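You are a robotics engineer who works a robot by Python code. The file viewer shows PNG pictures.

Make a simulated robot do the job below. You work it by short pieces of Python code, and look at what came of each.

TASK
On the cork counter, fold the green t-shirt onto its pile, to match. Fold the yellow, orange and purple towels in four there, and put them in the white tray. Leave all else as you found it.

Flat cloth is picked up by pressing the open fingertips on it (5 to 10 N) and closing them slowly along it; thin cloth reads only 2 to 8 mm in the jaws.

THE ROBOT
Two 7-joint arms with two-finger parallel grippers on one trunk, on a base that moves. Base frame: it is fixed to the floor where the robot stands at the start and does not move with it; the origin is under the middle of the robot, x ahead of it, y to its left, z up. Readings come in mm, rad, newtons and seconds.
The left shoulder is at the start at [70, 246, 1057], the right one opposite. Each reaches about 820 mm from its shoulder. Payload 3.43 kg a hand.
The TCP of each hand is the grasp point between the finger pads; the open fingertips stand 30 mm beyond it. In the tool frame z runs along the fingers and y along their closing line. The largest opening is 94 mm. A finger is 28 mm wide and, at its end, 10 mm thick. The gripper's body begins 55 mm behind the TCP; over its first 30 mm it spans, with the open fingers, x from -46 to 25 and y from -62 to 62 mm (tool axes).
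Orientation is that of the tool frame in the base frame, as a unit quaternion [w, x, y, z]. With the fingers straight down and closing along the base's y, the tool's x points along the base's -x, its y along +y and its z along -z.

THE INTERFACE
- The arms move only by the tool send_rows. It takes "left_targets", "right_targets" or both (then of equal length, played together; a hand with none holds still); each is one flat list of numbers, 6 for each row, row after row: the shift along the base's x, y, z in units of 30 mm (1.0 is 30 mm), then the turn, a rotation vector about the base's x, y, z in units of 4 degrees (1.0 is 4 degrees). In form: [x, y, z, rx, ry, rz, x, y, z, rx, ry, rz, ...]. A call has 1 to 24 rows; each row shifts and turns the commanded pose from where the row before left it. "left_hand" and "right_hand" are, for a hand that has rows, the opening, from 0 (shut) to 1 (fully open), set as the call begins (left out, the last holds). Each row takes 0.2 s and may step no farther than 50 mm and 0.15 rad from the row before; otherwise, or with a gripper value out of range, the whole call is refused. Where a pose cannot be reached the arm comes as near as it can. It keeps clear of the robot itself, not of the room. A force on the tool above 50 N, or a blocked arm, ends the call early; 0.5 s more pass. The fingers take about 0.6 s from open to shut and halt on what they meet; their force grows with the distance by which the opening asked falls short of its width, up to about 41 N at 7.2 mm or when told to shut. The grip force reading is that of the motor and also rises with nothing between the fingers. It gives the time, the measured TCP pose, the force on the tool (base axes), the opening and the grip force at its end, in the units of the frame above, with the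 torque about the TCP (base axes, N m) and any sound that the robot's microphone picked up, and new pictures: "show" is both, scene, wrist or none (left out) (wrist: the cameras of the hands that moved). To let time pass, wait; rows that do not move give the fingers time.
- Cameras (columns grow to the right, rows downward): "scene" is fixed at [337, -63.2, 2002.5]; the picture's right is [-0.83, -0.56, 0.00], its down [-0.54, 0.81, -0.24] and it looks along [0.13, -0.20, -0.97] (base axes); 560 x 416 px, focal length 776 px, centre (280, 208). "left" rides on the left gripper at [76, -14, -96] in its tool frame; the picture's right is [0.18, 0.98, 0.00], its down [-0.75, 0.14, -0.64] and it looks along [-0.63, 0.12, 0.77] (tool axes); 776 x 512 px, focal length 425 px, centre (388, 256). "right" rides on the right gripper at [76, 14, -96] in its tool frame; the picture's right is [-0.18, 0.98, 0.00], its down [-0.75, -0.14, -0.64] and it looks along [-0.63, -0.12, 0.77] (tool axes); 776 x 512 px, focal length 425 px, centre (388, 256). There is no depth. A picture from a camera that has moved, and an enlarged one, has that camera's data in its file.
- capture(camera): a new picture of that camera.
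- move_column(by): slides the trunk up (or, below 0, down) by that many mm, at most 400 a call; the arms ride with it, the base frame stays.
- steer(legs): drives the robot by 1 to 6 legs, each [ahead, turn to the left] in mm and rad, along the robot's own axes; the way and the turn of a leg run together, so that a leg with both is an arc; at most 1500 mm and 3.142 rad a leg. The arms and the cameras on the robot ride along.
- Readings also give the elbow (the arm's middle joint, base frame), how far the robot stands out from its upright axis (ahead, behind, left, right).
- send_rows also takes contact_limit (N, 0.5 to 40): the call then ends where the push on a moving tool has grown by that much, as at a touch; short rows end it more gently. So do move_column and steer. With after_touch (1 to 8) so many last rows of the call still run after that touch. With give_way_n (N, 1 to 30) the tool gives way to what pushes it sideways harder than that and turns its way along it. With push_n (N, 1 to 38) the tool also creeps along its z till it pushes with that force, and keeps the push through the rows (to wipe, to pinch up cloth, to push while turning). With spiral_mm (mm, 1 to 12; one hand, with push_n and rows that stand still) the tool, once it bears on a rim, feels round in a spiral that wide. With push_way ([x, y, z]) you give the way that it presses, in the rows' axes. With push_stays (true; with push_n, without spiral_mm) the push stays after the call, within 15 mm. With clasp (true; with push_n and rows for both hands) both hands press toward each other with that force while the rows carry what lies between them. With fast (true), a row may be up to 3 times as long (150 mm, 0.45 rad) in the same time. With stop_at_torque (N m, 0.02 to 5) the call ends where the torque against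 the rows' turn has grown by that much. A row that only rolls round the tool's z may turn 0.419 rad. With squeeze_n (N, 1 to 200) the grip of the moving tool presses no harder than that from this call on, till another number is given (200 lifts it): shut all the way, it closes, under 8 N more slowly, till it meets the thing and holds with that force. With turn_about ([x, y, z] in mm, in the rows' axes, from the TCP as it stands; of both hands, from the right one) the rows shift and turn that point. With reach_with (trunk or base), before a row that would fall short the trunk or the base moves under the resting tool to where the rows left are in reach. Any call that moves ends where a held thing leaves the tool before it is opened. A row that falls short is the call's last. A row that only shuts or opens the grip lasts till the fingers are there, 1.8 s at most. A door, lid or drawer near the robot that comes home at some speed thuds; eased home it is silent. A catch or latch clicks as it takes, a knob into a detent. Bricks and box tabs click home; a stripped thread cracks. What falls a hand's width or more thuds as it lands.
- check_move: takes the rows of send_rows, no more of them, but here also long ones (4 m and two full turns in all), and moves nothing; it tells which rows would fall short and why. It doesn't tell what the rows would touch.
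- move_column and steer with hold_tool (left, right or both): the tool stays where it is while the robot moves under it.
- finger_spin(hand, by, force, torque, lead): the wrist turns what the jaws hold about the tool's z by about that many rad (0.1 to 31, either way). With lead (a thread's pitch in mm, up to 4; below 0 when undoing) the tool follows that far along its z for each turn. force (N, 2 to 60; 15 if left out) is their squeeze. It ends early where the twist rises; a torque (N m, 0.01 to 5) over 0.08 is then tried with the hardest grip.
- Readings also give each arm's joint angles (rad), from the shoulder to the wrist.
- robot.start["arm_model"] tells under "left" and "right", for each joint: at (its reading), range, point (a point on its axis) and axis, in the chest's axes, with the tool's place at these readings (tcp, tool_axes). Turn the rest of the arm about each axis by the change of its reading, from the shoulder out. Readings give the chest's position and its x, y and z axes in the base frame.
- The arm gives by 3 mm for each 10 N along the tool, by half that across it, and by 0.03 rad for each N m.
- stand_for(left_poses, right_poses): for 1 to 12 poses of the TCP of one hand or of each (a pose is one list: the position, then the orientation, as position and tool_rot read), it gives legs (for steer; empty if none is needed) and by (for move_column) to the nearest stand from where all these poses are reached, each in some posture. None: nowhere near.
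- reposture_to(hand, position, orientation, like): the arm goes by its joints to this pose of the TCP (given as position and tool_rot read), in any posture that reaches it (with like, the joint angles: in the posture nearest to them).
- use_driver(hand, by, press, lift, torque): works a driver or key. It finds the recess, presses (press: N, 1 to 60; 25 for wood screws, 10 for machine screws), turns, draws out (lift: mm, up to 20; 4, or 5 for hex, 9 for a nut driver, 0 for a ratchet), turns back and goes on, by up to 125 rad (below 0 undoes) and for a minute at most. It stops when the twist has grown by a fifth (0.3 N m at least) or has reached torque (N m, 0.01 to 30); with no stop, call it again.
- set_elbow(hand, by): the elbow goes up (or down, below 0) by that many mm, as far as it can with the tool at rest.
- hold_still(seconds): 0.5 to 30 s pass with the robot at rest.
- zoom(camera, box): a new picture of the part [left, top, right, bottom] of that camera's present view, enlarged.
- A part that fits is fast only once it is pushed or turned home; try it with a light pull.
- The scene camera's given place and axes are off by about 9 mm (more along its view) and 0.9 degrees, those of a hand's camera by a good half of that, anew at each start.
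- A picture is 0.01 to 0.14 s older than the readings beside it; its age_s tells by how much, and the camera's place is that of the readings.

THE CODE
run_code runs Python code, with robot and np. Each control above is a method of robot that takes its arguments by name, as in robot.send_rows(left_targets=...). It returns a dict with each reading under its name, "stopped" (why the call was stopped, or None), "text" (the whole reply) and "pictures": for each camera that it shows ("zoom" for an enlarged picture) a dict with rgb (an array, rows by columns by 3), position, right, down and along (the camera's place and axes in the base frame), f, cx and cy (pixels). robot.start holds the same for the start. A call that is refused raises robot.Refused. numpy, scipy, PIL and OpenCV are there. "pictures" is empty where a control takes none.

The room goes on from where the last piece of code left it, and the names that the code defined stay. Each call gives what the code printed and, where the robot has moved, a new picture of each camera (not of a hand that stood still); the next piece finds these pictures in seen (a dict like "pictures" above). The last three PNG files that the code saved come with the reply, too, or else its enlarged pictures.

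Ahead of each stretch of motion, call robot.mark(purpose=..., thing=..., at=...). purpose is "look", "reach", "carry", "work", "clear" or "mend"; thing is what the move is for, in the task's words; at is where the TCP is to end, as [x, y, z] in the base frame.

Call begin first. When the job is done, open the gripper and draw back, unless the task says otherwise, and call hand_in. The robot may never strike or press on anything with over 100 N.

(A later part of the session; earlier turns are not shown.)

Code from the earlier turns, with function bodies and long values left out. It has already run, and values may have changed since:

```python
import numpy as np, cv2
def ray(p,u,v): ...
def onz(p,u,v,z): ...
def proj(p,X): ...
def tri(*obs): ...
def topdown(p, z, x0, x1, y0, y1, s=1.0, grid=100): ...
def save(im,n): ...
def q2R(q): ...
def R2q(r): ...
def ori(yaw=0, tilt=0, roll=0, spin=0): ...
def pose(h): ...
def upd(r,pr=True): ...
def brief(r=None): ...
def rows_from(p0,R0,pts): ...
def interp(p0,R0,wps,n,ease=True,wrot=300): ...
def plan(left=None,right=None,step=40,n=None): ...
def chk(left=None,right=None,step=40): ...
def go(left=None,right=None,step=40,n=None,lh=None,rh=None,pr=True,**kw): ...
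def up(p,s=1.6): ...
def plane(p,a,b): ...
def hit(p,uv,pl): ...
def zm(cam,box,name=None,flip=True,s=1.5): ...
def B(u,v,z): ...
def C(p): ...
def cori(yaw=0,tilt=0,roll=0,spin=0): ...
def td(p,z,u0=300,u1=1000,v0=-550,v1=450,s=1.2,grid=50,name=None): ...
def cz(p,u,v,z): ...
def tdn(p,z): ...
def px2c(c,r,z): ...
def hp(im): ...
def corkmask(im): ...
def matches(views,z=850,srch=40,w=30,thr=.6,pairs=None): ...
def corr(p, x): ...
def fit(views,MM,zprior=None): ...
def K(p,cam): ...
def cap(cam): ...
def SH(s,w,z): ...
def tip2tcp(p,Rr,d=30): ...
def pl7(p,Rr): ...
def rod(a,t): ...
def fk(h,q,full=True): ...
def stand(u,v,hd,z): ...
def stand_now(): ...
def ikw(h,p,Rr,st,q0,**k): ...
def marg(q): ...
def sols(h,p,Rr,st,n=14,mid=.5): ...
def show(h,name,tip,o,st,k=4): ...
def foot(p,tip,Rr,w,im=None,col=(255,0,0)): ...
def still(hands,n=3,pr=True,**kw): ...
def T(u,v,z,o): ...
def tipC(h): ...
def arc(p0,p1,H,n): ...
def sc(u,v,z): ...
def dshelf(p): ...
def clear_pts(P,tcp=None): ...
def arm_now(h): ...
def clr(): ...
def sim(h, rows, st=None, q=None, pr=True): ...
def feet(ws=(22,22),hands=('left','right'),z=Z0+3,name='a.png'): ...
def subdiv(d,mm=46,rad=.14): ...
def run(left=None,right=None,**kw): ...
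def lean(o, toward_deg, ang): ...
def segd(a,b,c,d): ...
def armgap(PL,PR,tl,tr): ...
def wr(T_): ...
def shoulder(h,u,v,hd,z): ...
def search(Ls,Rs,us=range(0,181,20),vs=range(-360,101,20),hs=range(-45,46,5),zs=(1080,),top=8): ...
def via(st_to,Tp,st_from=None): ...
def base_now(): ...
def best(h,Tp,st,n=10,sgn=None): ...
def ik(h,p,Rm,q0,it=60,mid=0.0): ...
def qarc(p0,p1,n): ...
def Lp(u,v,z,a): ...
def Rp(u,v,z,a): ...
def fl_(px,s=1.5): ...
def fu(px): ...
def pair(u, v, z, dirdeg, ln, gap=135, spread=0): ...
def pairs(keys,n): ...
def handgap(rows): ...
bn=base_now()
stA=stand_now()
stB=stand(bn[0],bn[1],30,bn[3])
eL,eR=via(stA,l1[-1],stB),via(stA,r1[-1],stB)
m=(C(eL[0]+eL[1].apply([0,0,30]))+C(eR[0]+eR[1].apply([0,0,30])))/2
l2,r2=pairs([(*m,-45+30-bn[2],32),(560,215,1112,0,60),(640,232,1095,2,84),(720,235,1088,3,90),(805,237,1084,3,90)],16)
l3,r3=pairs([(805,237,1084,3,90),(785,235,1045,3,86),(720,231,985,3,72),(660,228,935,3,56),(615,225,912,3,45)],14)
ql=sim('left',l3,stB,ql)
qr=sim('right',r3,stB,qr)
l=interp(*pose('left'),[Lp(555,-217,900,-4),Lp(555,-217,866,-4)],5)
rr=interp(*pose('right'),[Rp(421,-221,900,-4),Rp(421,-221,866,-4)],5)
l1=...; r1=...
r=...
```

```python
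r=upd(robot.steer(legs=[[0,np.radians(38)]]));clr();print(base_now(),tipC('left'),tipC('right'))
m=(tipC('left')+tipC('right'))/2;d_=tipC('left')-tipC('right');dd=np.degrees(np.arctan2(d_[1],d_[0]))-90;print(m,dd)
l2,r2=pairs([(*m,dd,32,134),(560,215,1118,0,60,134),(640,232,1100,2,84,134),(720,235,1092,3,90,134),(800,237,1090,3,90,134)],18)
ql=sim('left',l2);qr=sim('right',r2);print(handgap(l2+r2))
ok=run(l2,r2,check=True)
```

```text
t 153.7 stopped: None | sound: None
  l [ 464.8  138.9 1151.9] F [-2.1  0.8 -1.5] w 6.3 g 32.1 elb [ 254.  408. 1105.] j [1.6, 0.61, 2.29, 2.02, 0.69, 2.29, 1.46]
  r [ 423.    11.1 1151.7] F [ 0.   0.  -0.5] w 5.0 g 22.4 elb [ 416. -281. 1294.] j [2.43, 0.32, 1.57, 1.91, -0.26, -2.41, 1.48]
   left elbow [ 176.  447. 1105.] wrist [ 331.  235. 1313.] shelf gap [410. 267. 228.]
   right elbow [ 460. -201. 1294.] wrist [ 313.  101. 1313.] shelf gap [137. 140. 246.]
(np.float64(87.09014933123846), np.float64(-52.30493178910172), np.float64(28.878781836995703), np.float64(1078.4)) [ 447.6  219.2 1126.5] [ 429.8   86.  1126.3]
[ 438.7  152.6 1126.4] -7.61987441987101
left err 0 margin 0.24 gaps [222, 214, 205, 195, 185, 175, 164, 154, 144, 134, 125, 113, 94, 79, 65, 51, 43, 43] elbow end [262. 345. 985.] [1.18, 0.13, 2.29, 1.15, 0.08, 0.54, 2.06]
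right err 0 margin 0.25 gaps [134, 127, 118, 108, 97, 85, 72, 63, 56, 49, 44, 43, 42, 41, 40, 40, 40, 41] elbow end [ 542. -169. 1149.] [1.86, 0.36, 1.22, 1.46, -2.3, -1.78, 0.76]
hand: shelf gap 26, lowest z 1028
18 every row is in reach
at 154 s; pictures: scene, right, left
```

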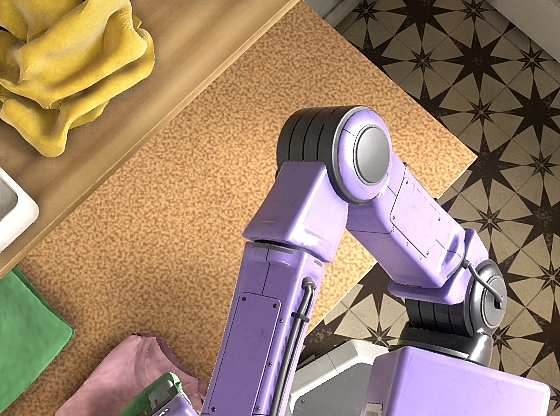

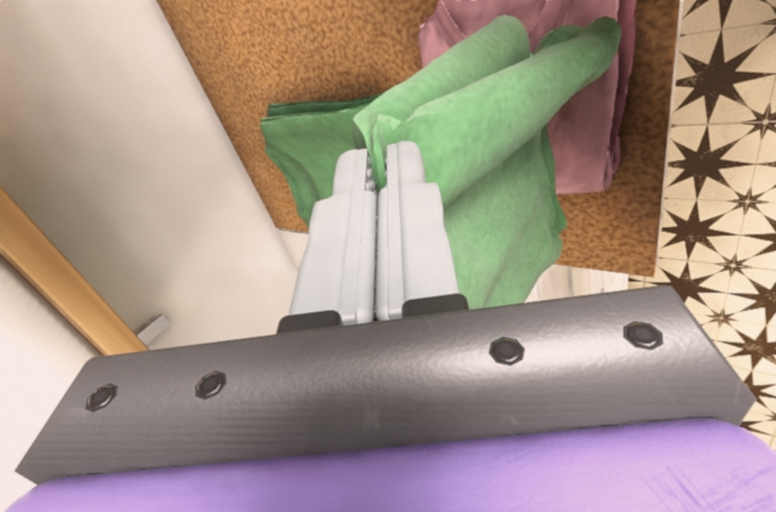

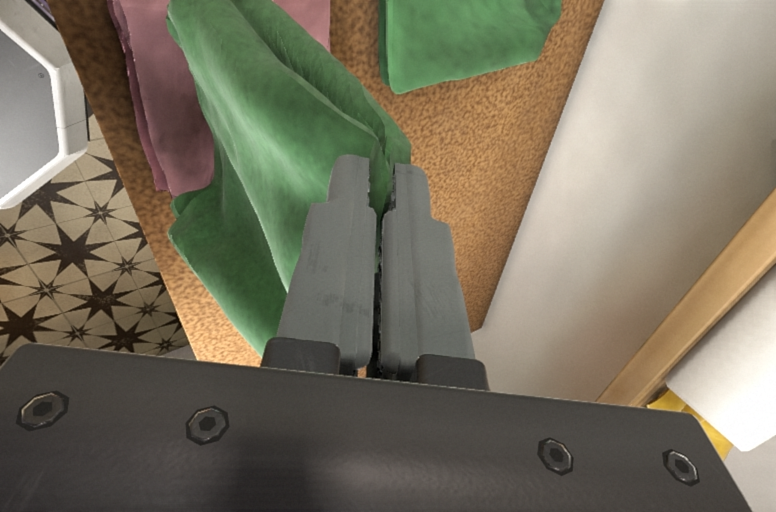

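```python
r=run(l2,r2);clr()
save(np.hstack([np.rot90(cap('left')['rgb'],-1),np.rot90(cap('right')['rgb'],1)]).copy(),'a.png')
```

```text
t 158.5 stopped: None | sound: None
  l [ 808.6  157.3 1089.9] F [-4.8  2.2 -4.1] w 6.0 g 31.0 elb [321. 303. 999.] j [1.24, 0.18, 2.18, 1.16, 0.07, 0.54, 2.2]
  r [ 791.5   24.5 1090. ] F [-1.  -0.8  1.8] w 4.6 g 21.7 elb [ 494. -257. 1175.] j [1.97, 0.32, 1.08, 1.47, -2.22, -1.74, 0.83]
  tips [ 796.3  303.6 1089.8] [ 803.7  169.9 1090.1]
   left elbow [260. 356. 999.] wrist [ 577.  293. 1091.] shelf gap [360.  56.  42.]
   right elbow [ 532. -162. 1175.] wrist [ 584.  159. 1089.] shelf gap [45. 38. 43.]
at 159 s; pictures: scene, right, left, a.png
```

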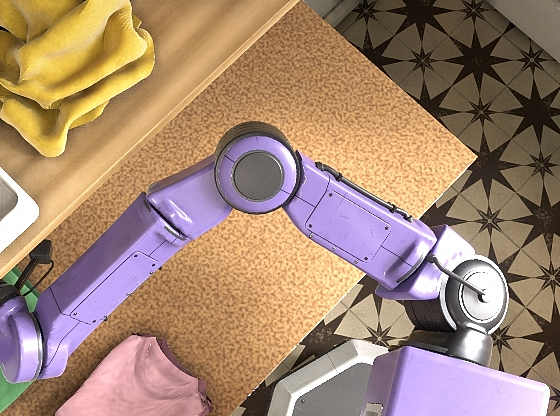

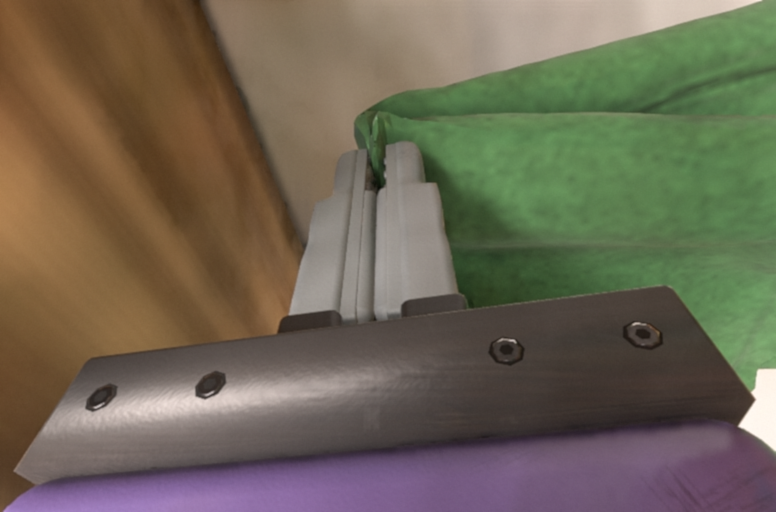

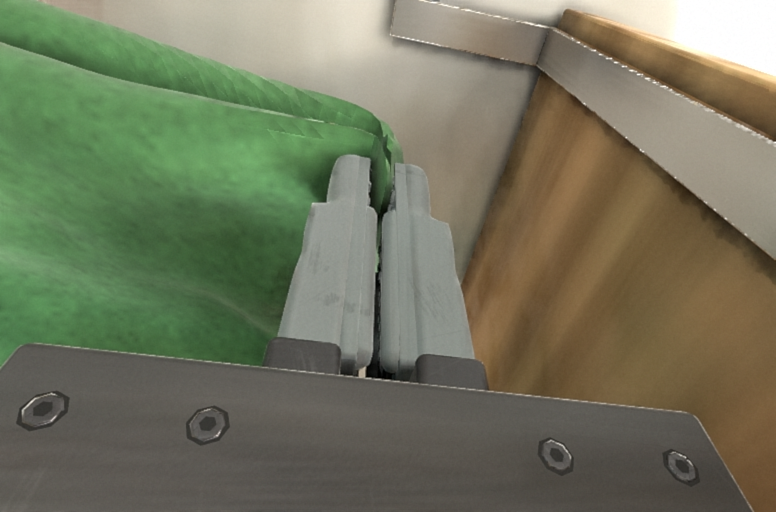

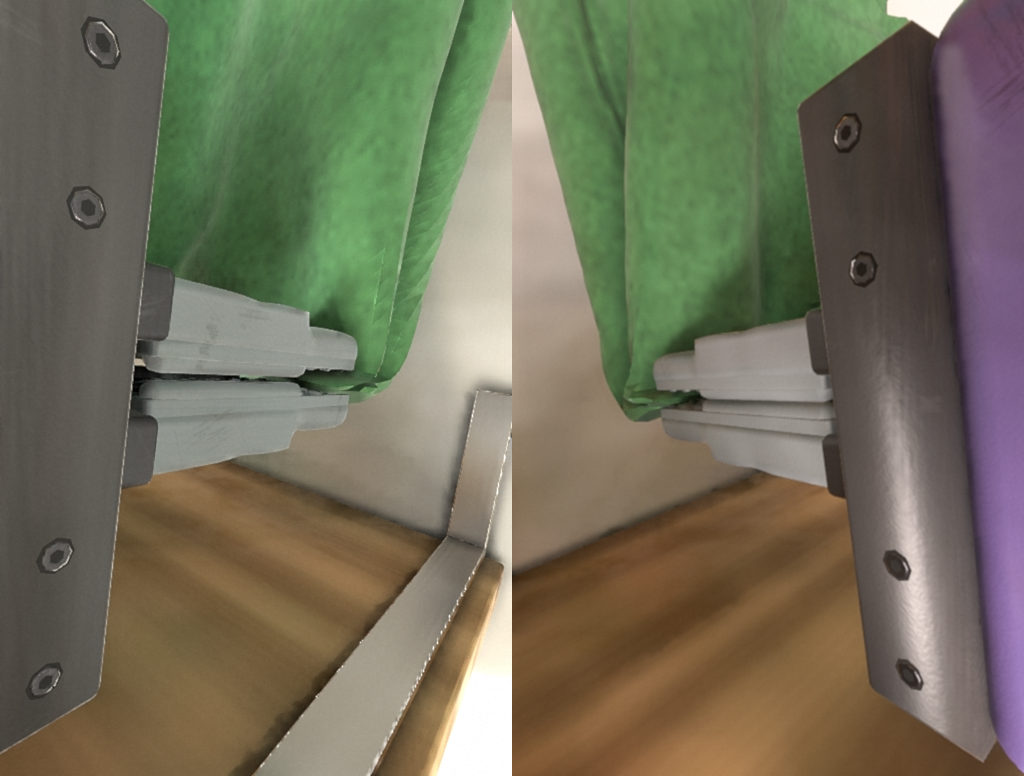

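```python
def onv(p,px,v):
    o,d=ray(p,*px);o=C(o);d=C(d);return o+d*(v-o[1])/d[1]
pr_=cap('right');pl_=cap('left')
for px in [(400,92),(600,45),(776,0),(400,116),(600,114),(776,118)]: print('R',px,onv(pr_,px,152),onv(pr_,px,158))
for px in [(757,370),(776,368),(755,395)]: print('R far',px,onv(pr_,px,320),onv(pr_,px,280))
for px in [(380,120),(200,58),(40,0),(200,95),(0,44)]: print('L',px,onv(pl_,px,321),onv(pl_,px,315))
zm('right',[690,330,776,420],'a.png',flip=False)
z=robot.zoom(camera='scene',box=[0,220,120,400])['pictures']['zoom'];save(cv2.resize(z['rgb'],None,fx=2,fy=2,interpolation=cv2.INTER_CUBIC),'b.png')
```

```text
R (400, 92) [ 835.7  152.  1080.5] [ 850.8  158.  1081. ]
R (600, 45) [ 845.7  152.  1004.5] [861.7 158.  997.8]
R (776, 0) [858.1 152.  936.2] [875.3 158.  923. ]
R (400, 116) [ 815.3  152.  1081.2] [ 828.5  158.  1081.7]
R (600, 114) [ 793.8  152.  1023.4] [ 804.9  158.  1018.4]
R (776, 118) [777.  152.  987.1] [786.5 158.  978.7]
R far (757, 370) [800.  320.  914.5] [778.6 280.  942.4]
R far (776, 368) [800.1 320.  905.1] [778.7 280.  934.6]
R far (755, 395) [786.4 320.  923.6] [767.4 280.  949.9]
L (380, 120) [ 818.8  321.  1088.1] [ 836.5  315.  1089. ]
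L (200, 58) [ 852.   321.  1015.6] [ 873.7  315.  1007.8]
L (40, 0) [894.4 321.  931.2] [921.2 315.  913.4]
L (200, 95) [ 811.   321.  1029.5] [ 827.8  315.  1023.4]
L (0, 44) [824.3 321.  961.5] [842.6 315.  947.3]
at 160 s; pictures: a.png, b.png
```

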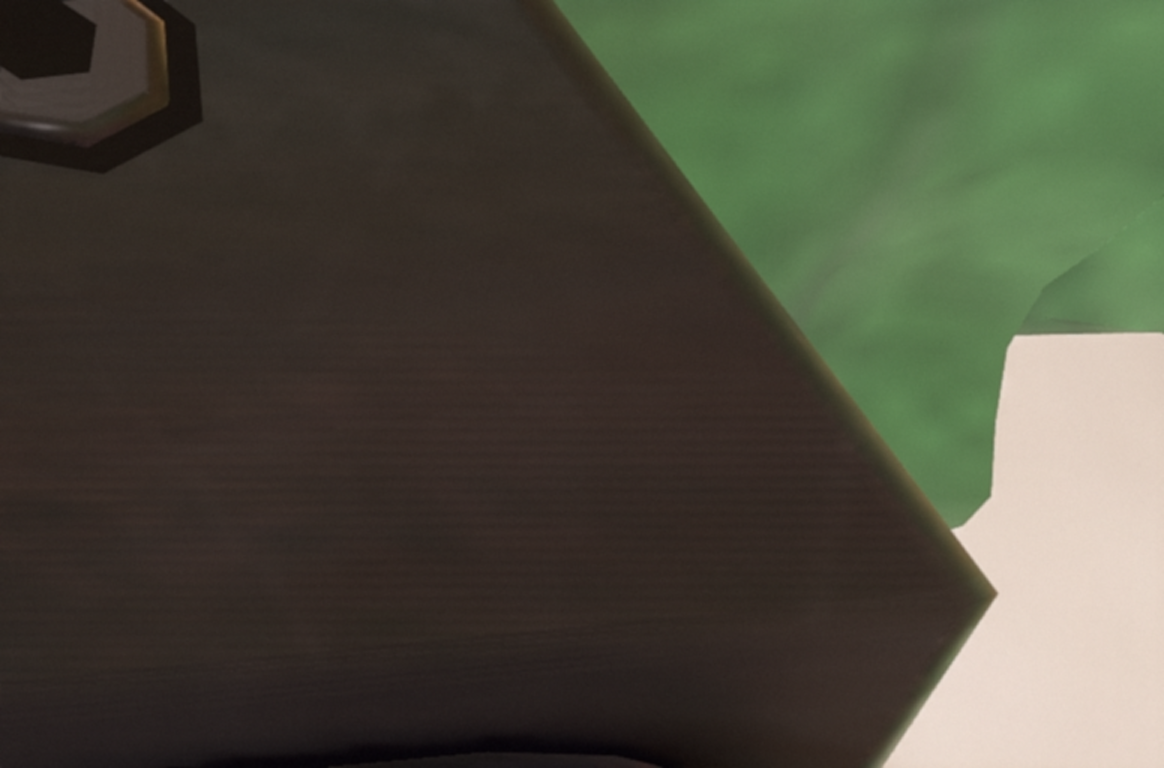

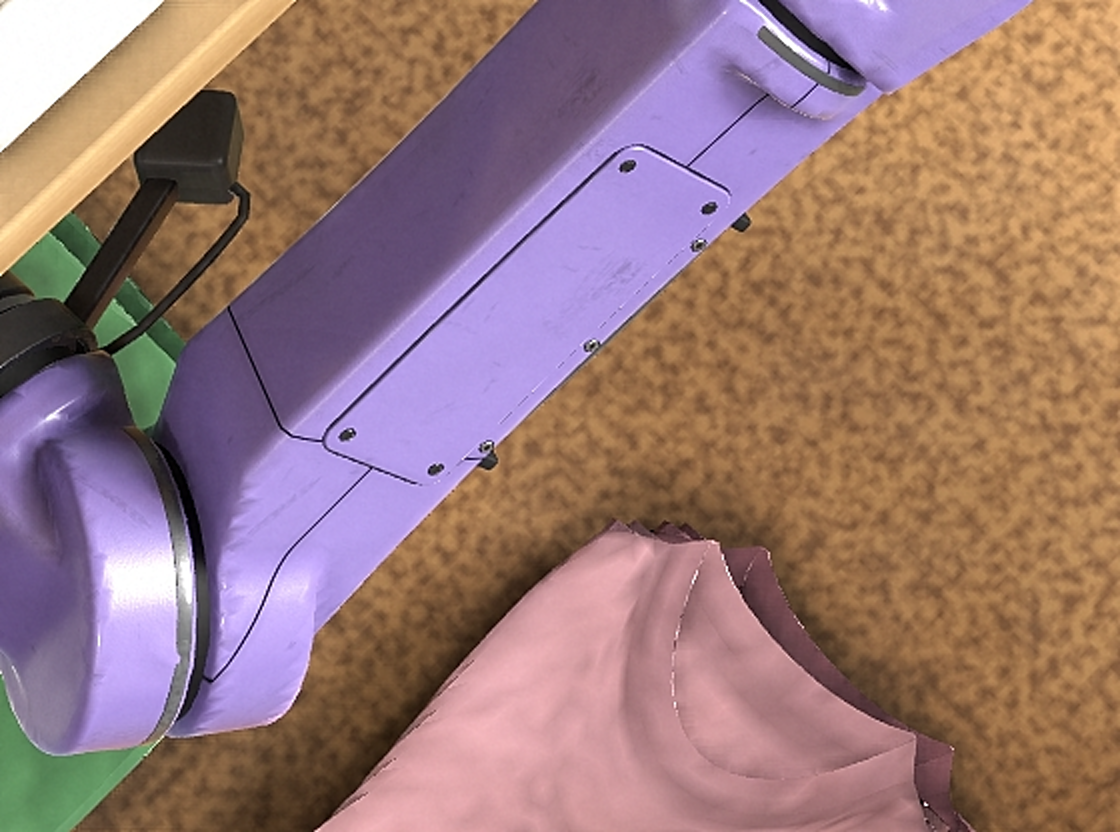

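```python
l3,r3=pairs([(800,237,1090,3,90,134),(816,237,1082,3,90,134),(810,236,1064,3,89,134),(778,235,1048,3,86,134),(740,232,1016,3,79,134),(700,230,982,3,70,134),(660,228,948,3,58,134),(630,226,926,3,49,134),(618,225,918,3,45,134)],22)
sim('left',l3);sim('right',r3);print(handgap(l3+r3))
if run(l3,r3,check=True):
    r=run(l3,r3);clr()
    a=td(cap('left'),905,540,880,80,380,2.2);b=td(cap('right'),905,540,880,80,380,2.2);save(np.hstack([a,b]),'a.png')
```

```text
left err 0 margin 0.39 gaps [47, 56, 66, 70, 74, 80, 86, 92, 99, 104, 110, 116, 122, 125, 129, 133, 137, 140, 143, 146, 148, 149] elbow end [ 170.  442. 1009.] [1.25, 0.62, 1.93, 1.79, 0.48, 1.37, 1.88]
right err 0 margin 0.62 gaps [36, 37, 41, 43, 42, 42, 41, 41, 41, 41, 41, 41, 41, 41, 41, 41, 41, 41, 41, 41, 42, 42] elbow end [ 543. -169. 1143.] [1.83, 0.36, 1.3, 1.81, -1.48, -1.95, 0.99]
hand: shelf gap 34, lowest z 934
22 every row is in reach
t 165.1 stopped: None | sound: None
  l [636.1 178.5 939.3] F [-1.8  0.6 -0.8] w 6.1 g 25.3 elb [ 247.  405. 1008.] j [1.25, 0.63, 1.93, 1.79, 0.48, 1.36, 1.88]
  r [618.1  45.5 939.7] F [ 0.7 -0.4  0.8] w 4.3 g 23.7 elb [ 503. -265. 1144.] j [1.83, 0.36, 1.3, 1.81, -1.48, -1.95, 0.99]
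  tips [614.2 292.4 918.2] [620.6 158.5 918.4]
   left elbow [ 169.  443. 1008.] wrist [ 458.  285. 1073.] shelf gap [442. 154. 151.]
   right elbow [ 543. -169. 1144.] wrist [ 466.  151. 1074.] shelf gap [ 42.  45. 145.]
at 165 s; pictures: scene, right, left, a.png
```

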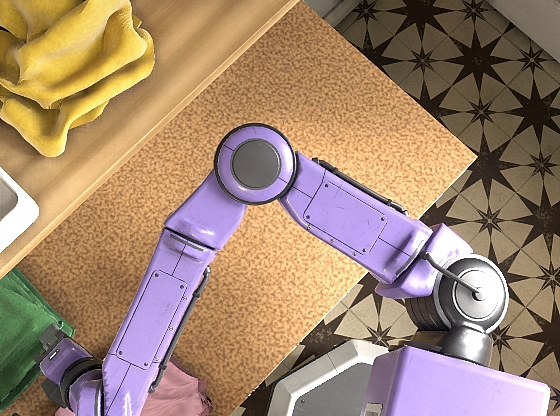

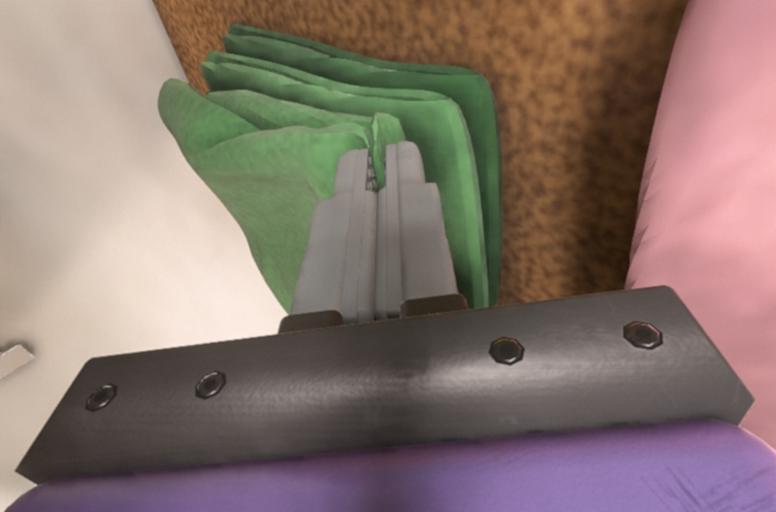

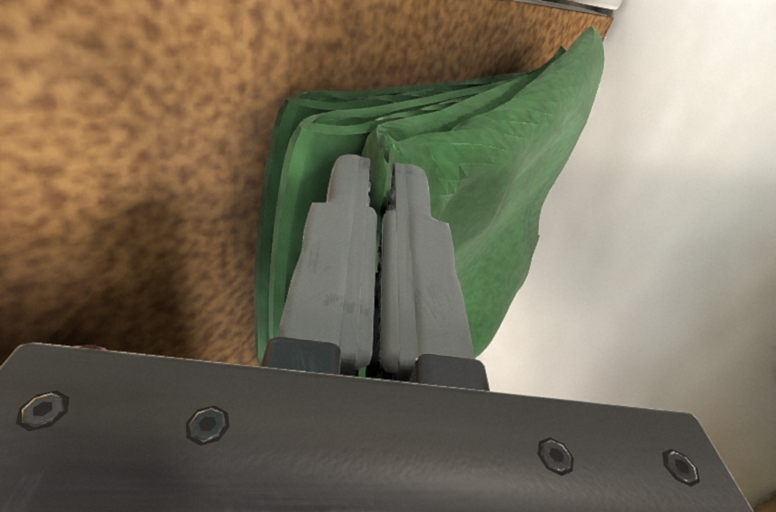

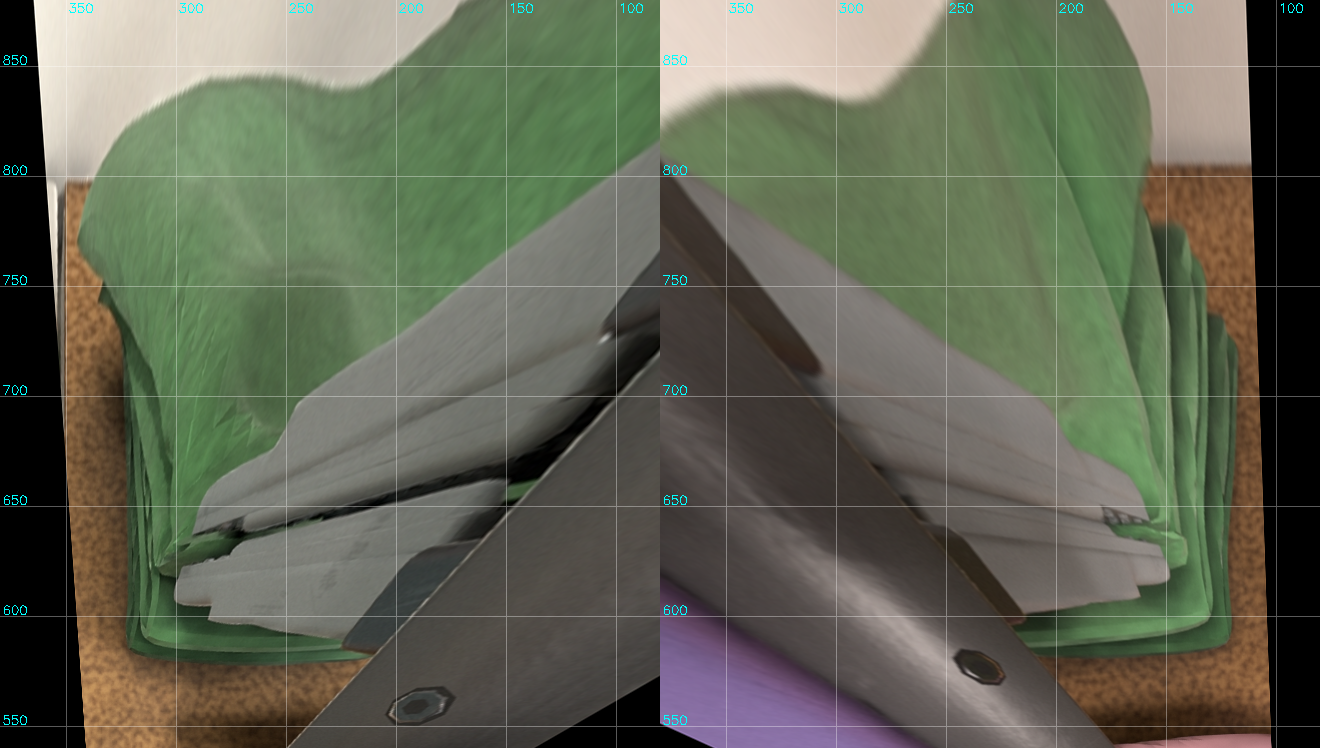

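```python
Zl=K(zm('left',[400,0,640,260],'a.png',flip=False),'left');Zr=K(zm('right',[130,10,400,230],'b.png',flip=False),'right')
pr_=cap('right');pl_=cap('left')
for a,b in [((537,237),(170,82)),((520,290),(170,82)),((480,355),(165,85)),((480,355),(185,80))]:
    X,e=tri((pl_,*a),(pr_,*b));print(a,b,C(X),e)
for px in [(170,82),(160,100),(185,80),(205,95),(205,66),(230,25)]: print('R',px,onv(pr_,px,145),onv(pr_,px,155))
for px in [(593,30),(603,60),(565,48)]: print('L',px,onv(pl_,px,325),onv(pl_,px,318))
```

```text
(537, 237) (170, 82) [874.7 169.8 899.4] [4.9, 4.9]
(520, 290) (170, 82) [811.4 153.5 921.3] [7.4, 7.4]
(480, 355) (165, 85) [742.5 136.  939.9] [2.5, 2.5]
(480, 355) (185, 80) [740.1 136.5 935.8] [7.0, 7.0]
R (170, 82) [778.5 145.  923.6] [817.1 155.  911.8]
R (160, 100) [755.9 145.  938.8] [791.  155.  929.4]
R (185, 80) [771.9 145.  917.8] [809.5 155.  905.1]
R (205, 95) [736.9 145.  923.6] [769.2 155.  911.8]
R (205, 66) [783.2 145.  899.9] [822.5 155.  884.6]
R (230, 25) [860.7 145.  839.3] [911.6 155.  814.9]
L (593, 30) [1036.1  325.   812. ] [1135.2  318.   776.7]
L (603, 60) [838.7 325.  897.1] [900.2 318.  878.1]
L (565, 48) [829.8 325.  873. ] [889.5 318.  849.4]
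at 165 s; pictures: a.png, b.png
```

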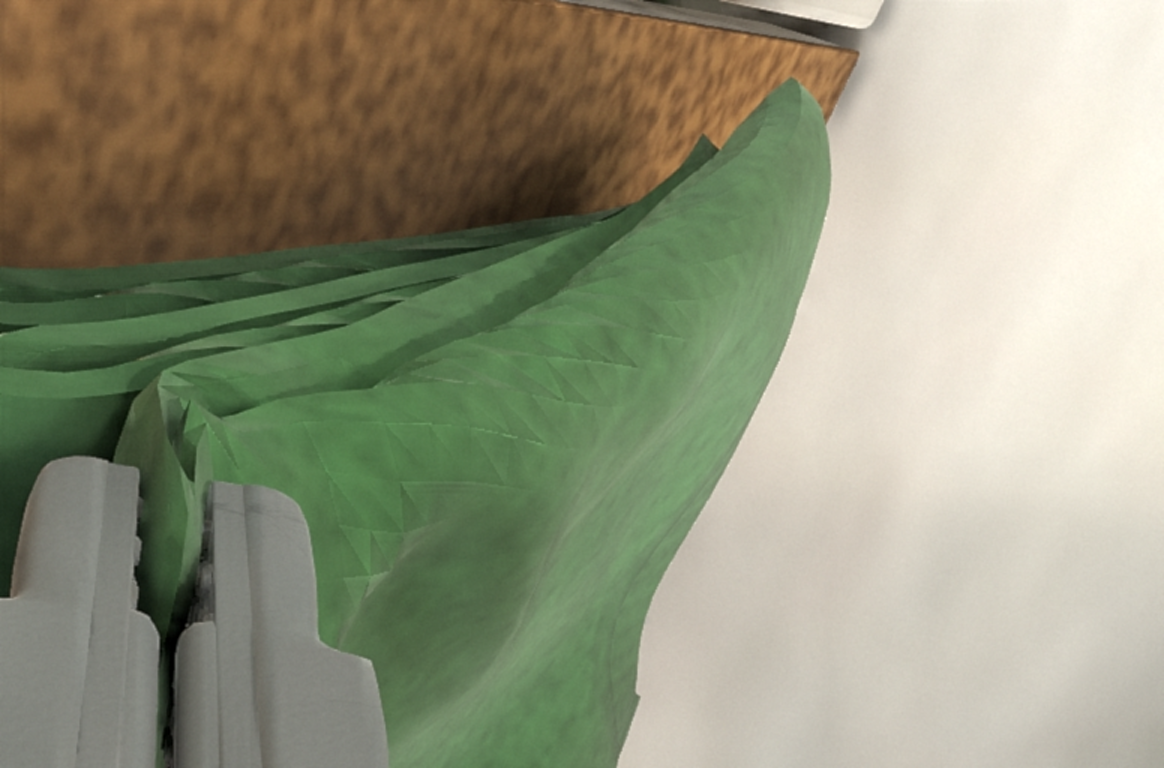

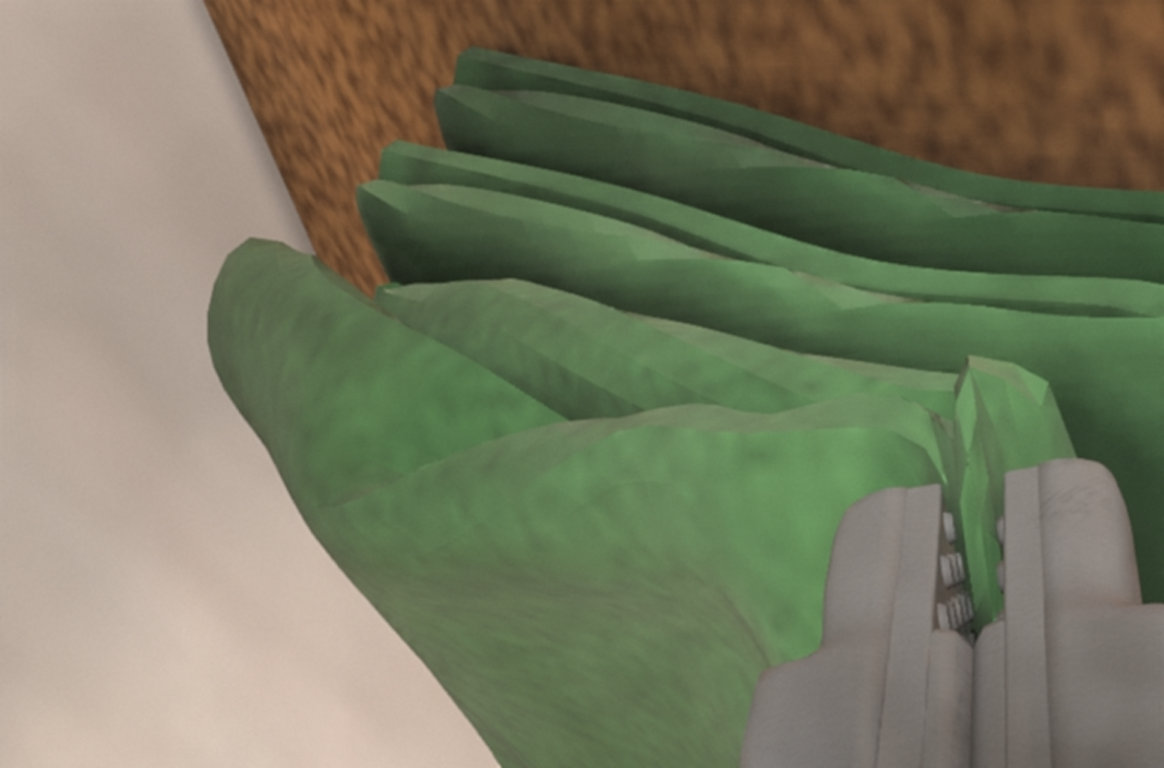

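```python
robot.mark(purpose='clear',thing='green t-shirt',at=B(540,292,1030).tolist())
ks=[(617.5,225.5,918,3,45,134),(616,225.5,919,3,45,134),(606,225,922,3,45,134),(592,224,929,3,45,134),(574,223,944,3,45,134)]
l=[pair(*k)[0] for k in ks];rr=[pair(*k)[1] for k in ks]
r=run(l,rr,lh=22/94,rh=22/94,squeeze_n=200,pr=False)
l=interp(*pose('left'),[T(545,300,1000,lean(cori(310),180,30)),T(535,290,1045,cori(-12,12))],9);rr=interp(*pose('right'),[T(540,120,1000,lean(cori(70),180,32)),T(540,60,1045,cori(42,15))],9)
sim('left',l);sim('right',rr);print(handgap(l+rr))
if run(l,rr,check=True):
    r=run(l,rr,lh=1,rh=1);clr()
    a=td(cap('left'),915,540,880,80,380,2.2);b=td(cap('right'),915,540,880,80,380,2.2);save(np.hstack([a,b]),'a.png')
```

```text
left err 0 margin 0.44 gaps [157, 145, 135, 126, 116, 105, 95, 85, 80] elbow end [ 215.  419. 1110.] [1.64, 0.46, 2.0, 1.46, 0.66, 2.32, 2.56]
right err 0 margin 0.51 gaps [45, 48, 52, 54, 52, 52, 52, 54, 56] elbow end [ 521. -308. 1201.] [2.17, 0.8, 1.47, 2.0, -0.67, -1.88, 1.58]
hand: shelf gap 41, lowest z 970
16 every row is in reach
t 171.5 stopped: None | sound: None
  l [ 572.9  190.2 1074.2] F [-0.5  0.  -0.6] w 94.0 g 0.1 elb [ 287.  374. 1111.] j [1.65, 0.47, 1.99, 1.46, 0.68, 2.31, 2.57]
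  r [ 535.3  -43.2 1073.6] F [ 0.2 -0.3  0.7] w 94.0 g 0.1 elb [ 455. -398. 1202.] j [2.17, 0.8, 1.47, 2.0, -0.68, -1.87, 1.57]
  tips [ 534.7  290.1 1044.9] [ 540.    60.4 1044.6]
   left elbow [ 214.  420. 1111.] wrist [ 490.  300. 1260.] shelf gap [370. 100.  81.]
   right elbow [ 520. -309. 1202.] wrist [ 497.   22. 1257.] shelf gap [57. 60. 74.]
at 171 s; pictures: scene, right, left, a.png
```

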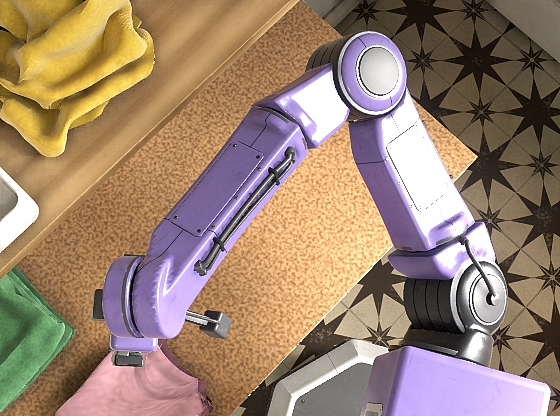

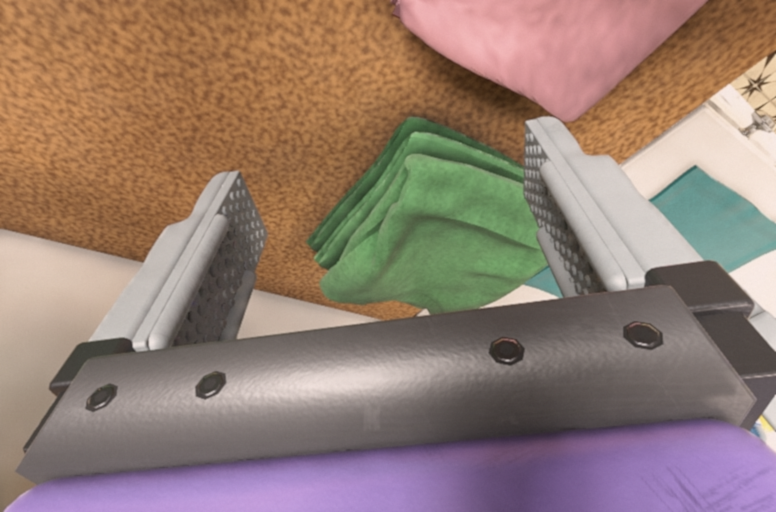

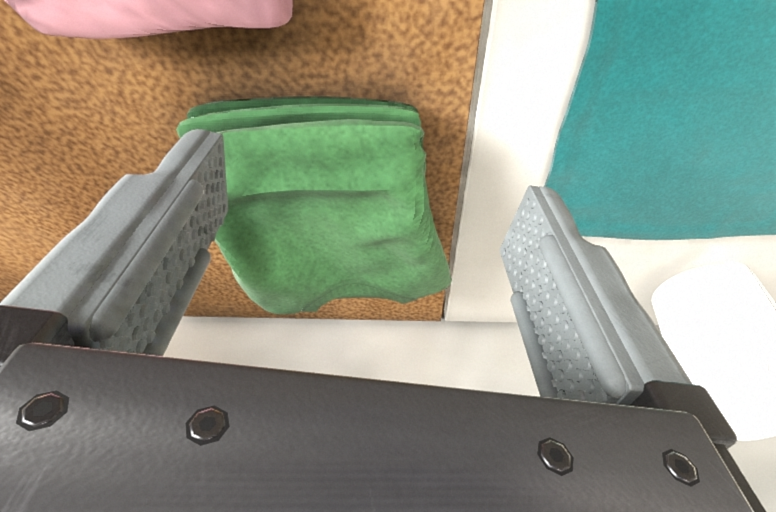

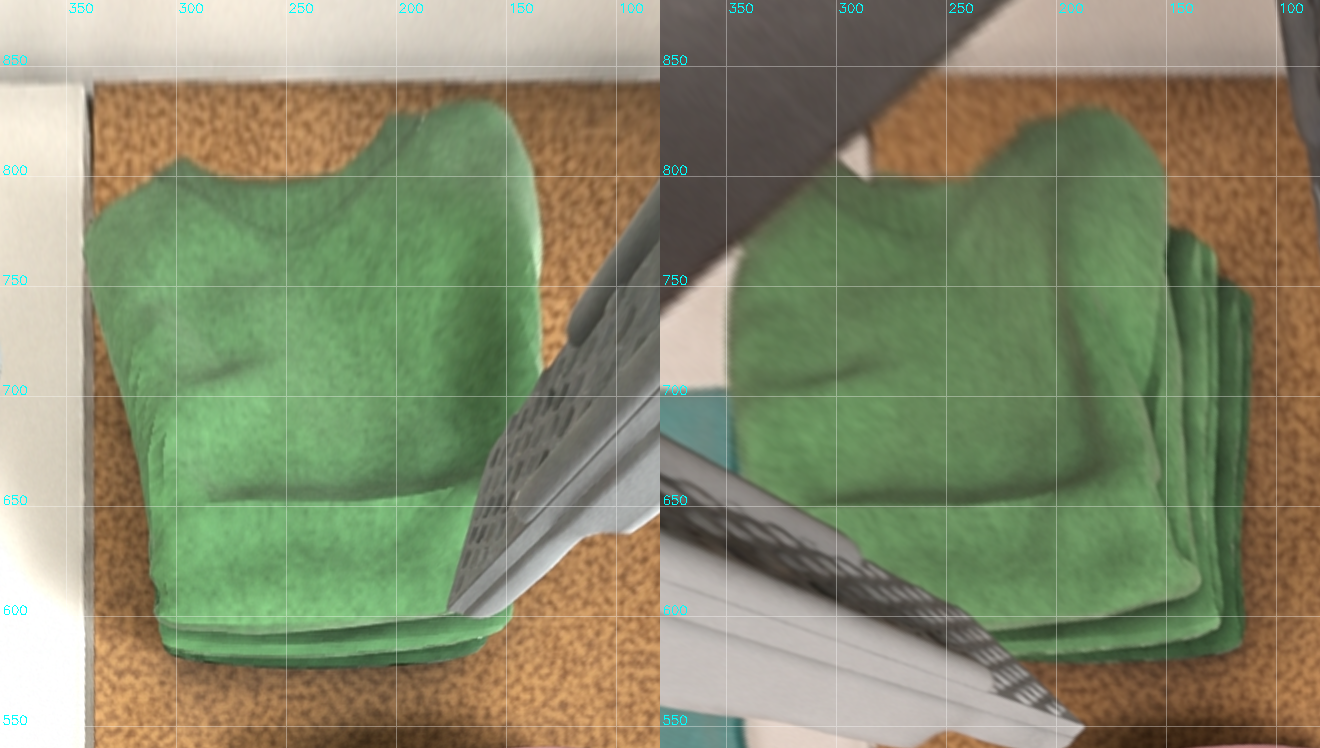

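```python
Zl=K(zm('left',[160,80,480,330],'a.png'),'left');Zr=K(zm('right',[290,105,570,330],'b.png'),'right')
def sweep(pa,pb,u,v,zs=np.arange(895,955,1.5),w=14):
    best=[]
    for z in zs:
        A=cv2.cvtColor(td(pa,z,u-w,u+w,v-w,v+w,2,0),cv2.COLOR_RGB2GRAY).astype(np.float32);Bb=cv2.cvtColor(td(pb,z,u-w,u+w,v-w,v+w,2,0),cv2.COLOR_RGB2GRAY).astype(np.float32)
        A=cv2.GaussianBlur(A,(0,0),1.5)-cv2.GaussianBlur(A,(0,0),7);Bb=cv2.GaussianBlur(Bb,(0,0),1.5)-cv2.GaussianBlur(Bb,(0,0),7)
        best.append(np.corrcoef(A.ravel(),Bb.ravel())[0,1])
    k=int(np.nanargmax(best));return int(zs[k]),round(float(best[k]),2)
for u in (780,750,720,690,660,630): print(u,[sweep(Zl,Zr,u,v) for v in (300,265,230,195,168)])
```

```text
780 [(914, 0.31), (922, 0.33), (925, 0.54), (932, 0.21), (904, 0.26)]
750 [(926, 0.48), (923, 0.73), (926, 0.25), (940, 0.25), (899, 0.18)]
720 [(931, 0.33), (926, 0.64), (922, 0.61), (934, 0.43), (947, 0.23)]
690 [(937, 0.65), (928, 0.65), (895, 0.56), (923, 0.62), (940, 0.37)]
660 [(938, 0.39), (926, 0.8), (919, 0.84), (922, 0.74), (926, 0.46)]
630 [(937, 0.16), (934, 0.74), (937, 0.85), (931, 0.85), (920, 0.23)]
at 171 s; pictures: a.png, b.png
```

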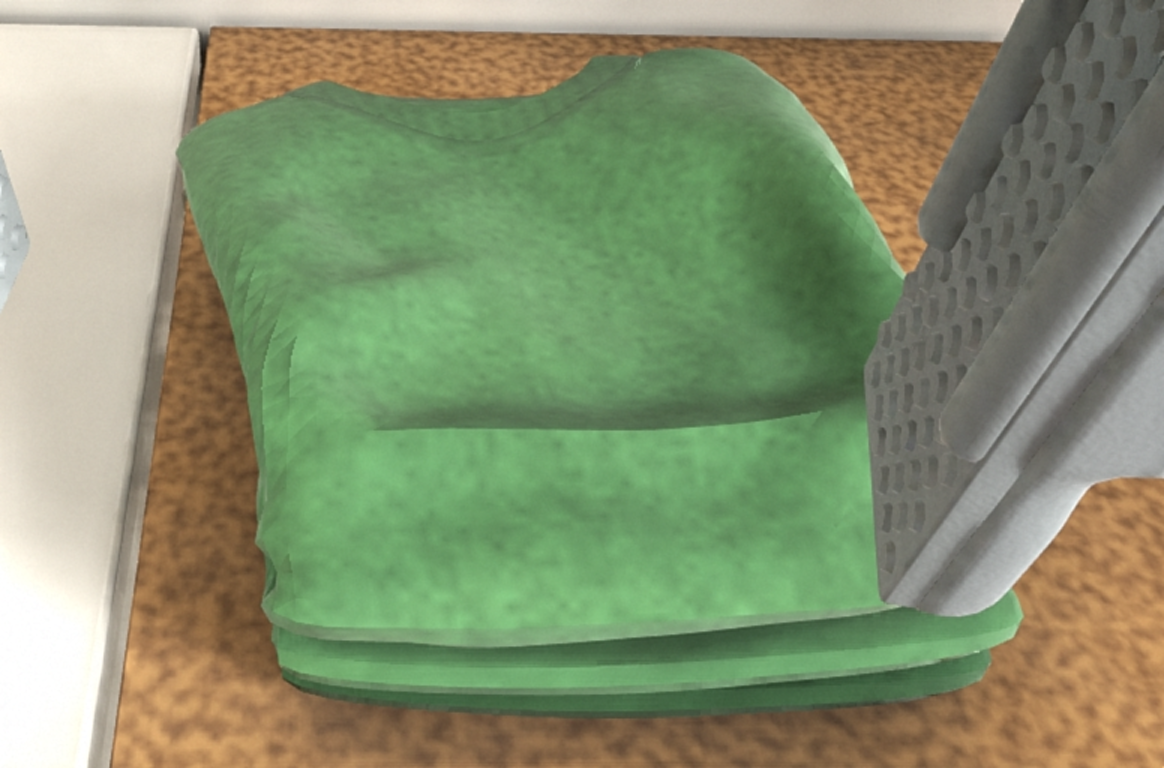

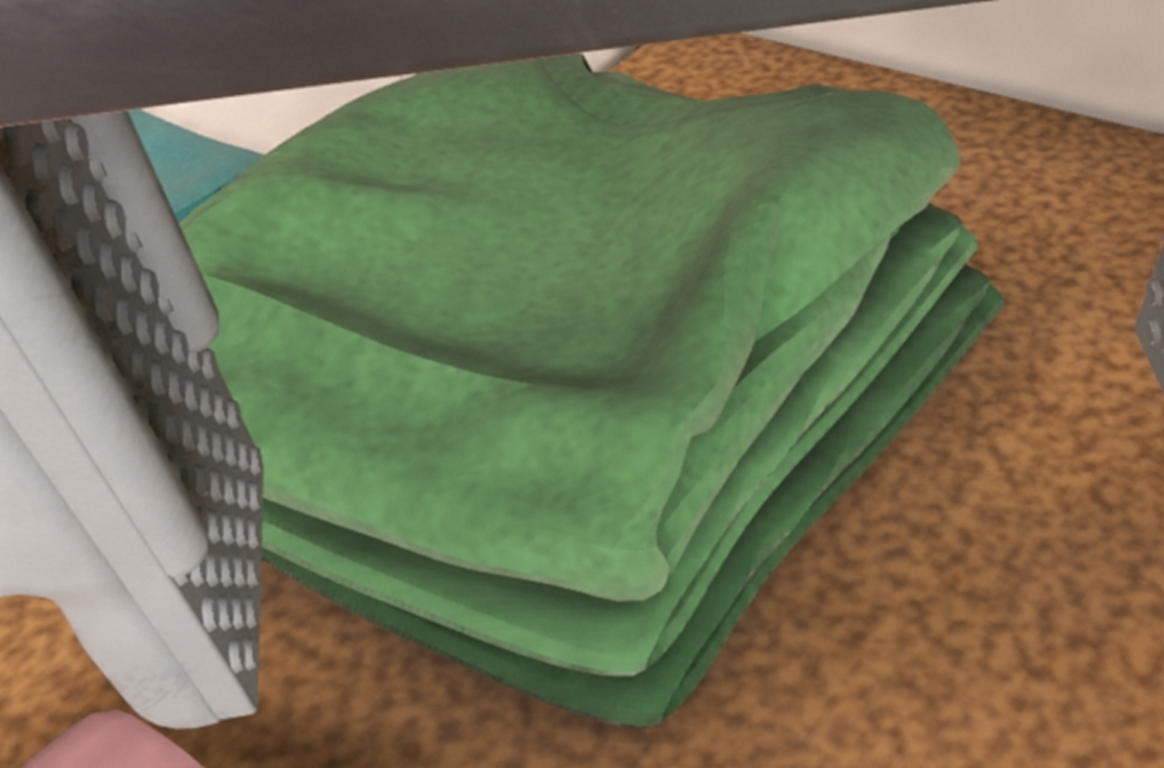

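```python
def P_(u,zc,tilt,v=232): return T(u+14*np.cos(np.radians(tilt)),v,zc+14*np.sin(np.radians(tilt)),cori(3,tilt))
hops=[[P_(590,990,18,245),P_(622,948,18,228),P_(624,925,18,228),P_(624,906,18,228)],
      [P_(626,935,19,228),P_(660,946,29,230),P_(694,942,33,233),P_(696,922,33,233),P_(696,907,33,233)],
      [P_(697,932,34,233),P_(725,942,42,235),P_(753,940,43,237),P_(755,922,41,237),P_(755,907,40,237)],
      [P_(754,930,41,237),P_(735,945,43,237),P_(660,975,40,245),P_(590,1020,25,265),P_(540,1045,14,285)]]
allr=[x for h in hops for x in h];sim('left',allr);print(handgap(allr))
robot.mark(purpose='work',thing='green t-shirt',at=hops[0][-1][0].tolist())
for h in hops[:3]:
    r=run(h,pr=False);print(tipC('left'),r['left_contact_force'],r['stopped'])
robot.mark(purpose='clear',thing='green t-shirt',at=hops[3][-1][0].tolist())
r=run(hops[3])
Zl=K(zm('left',[110,80,460,340],'a.png'),'left');Zr=K(zm('right',[290,105,570,330],'b.png'),'right')
for u in (780,750,720,690,660,630): print(u,[sweep(Zl,Zr,u,v) for v in (300,265,230,195,168)])
```

```text
left err 0 margin 0.04 gaps [35, 16, 24, 37, 21, 24, 15, 29, 42, 24, 28, 22, 34, 46, 26, 24, 48, 49, 68] elbow end [ 244.  394. 1077.] [1.5, 0.32, 2.22, 1.42, 0.2, 2.57, 2.6]
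hand: shelf gap 40, lowest z 934
[637.1 228.  914.3] [-1.2, 1.4, 6.9] None
[707.7 232.8 917.4] [-1.0, 1.3, 10.1] None
[765.6 236.2 919.6] [1.2, 1.6, 15.8] None
t 178.7 stopped: None | sound: None
  l [ 590.   181.7 1067.7] F [-0.5 -0.4 -0.5] w 94.0 g 0.0 elb [ 306.  351. 1086.] j [1.54, 0.36, 2.13, 1.42, 0.36, 2.46, 2.69]
  r [ 535.4  -43.4 1073.5] F [-0.4 -0.1  0.2] w 94.0 g 0.0 elb [ 455. -399. 1202.] j [2.17, 0.8, 1.47, 2.0, -0.68, -1.87, 1.57]
  tips [ 553.7  286.7 1038.5] [ 540.1   60.2 1044.5]
780 [(953, 0.24), (920, 0.39), (922, 0.51), (908, 0.4), (920, 0.35)]
750 [(925, 0.78), (923, 0.76), (922, 0.5), (929, 0.38), (904, 0.23)]
720 [(928, 0.51), (926, 0.64), (920, 0.81), (908, 0.17), (943, 0.3)]
690 [(932, 0.68), (926, 0.81), (920, 0.64), (922, 0.18), (902, 0.15)]
660 [(937, 0.46), (925, 0.73), (923, 0.68), (932, 0.25), (895, 0.09)]
630 [(935, 0.15), (925, 0.46), (923, 0.7), (908, 0.44), (926, 0.26)]
at 179 s; pictures: scene, left, a.png, b.png
```

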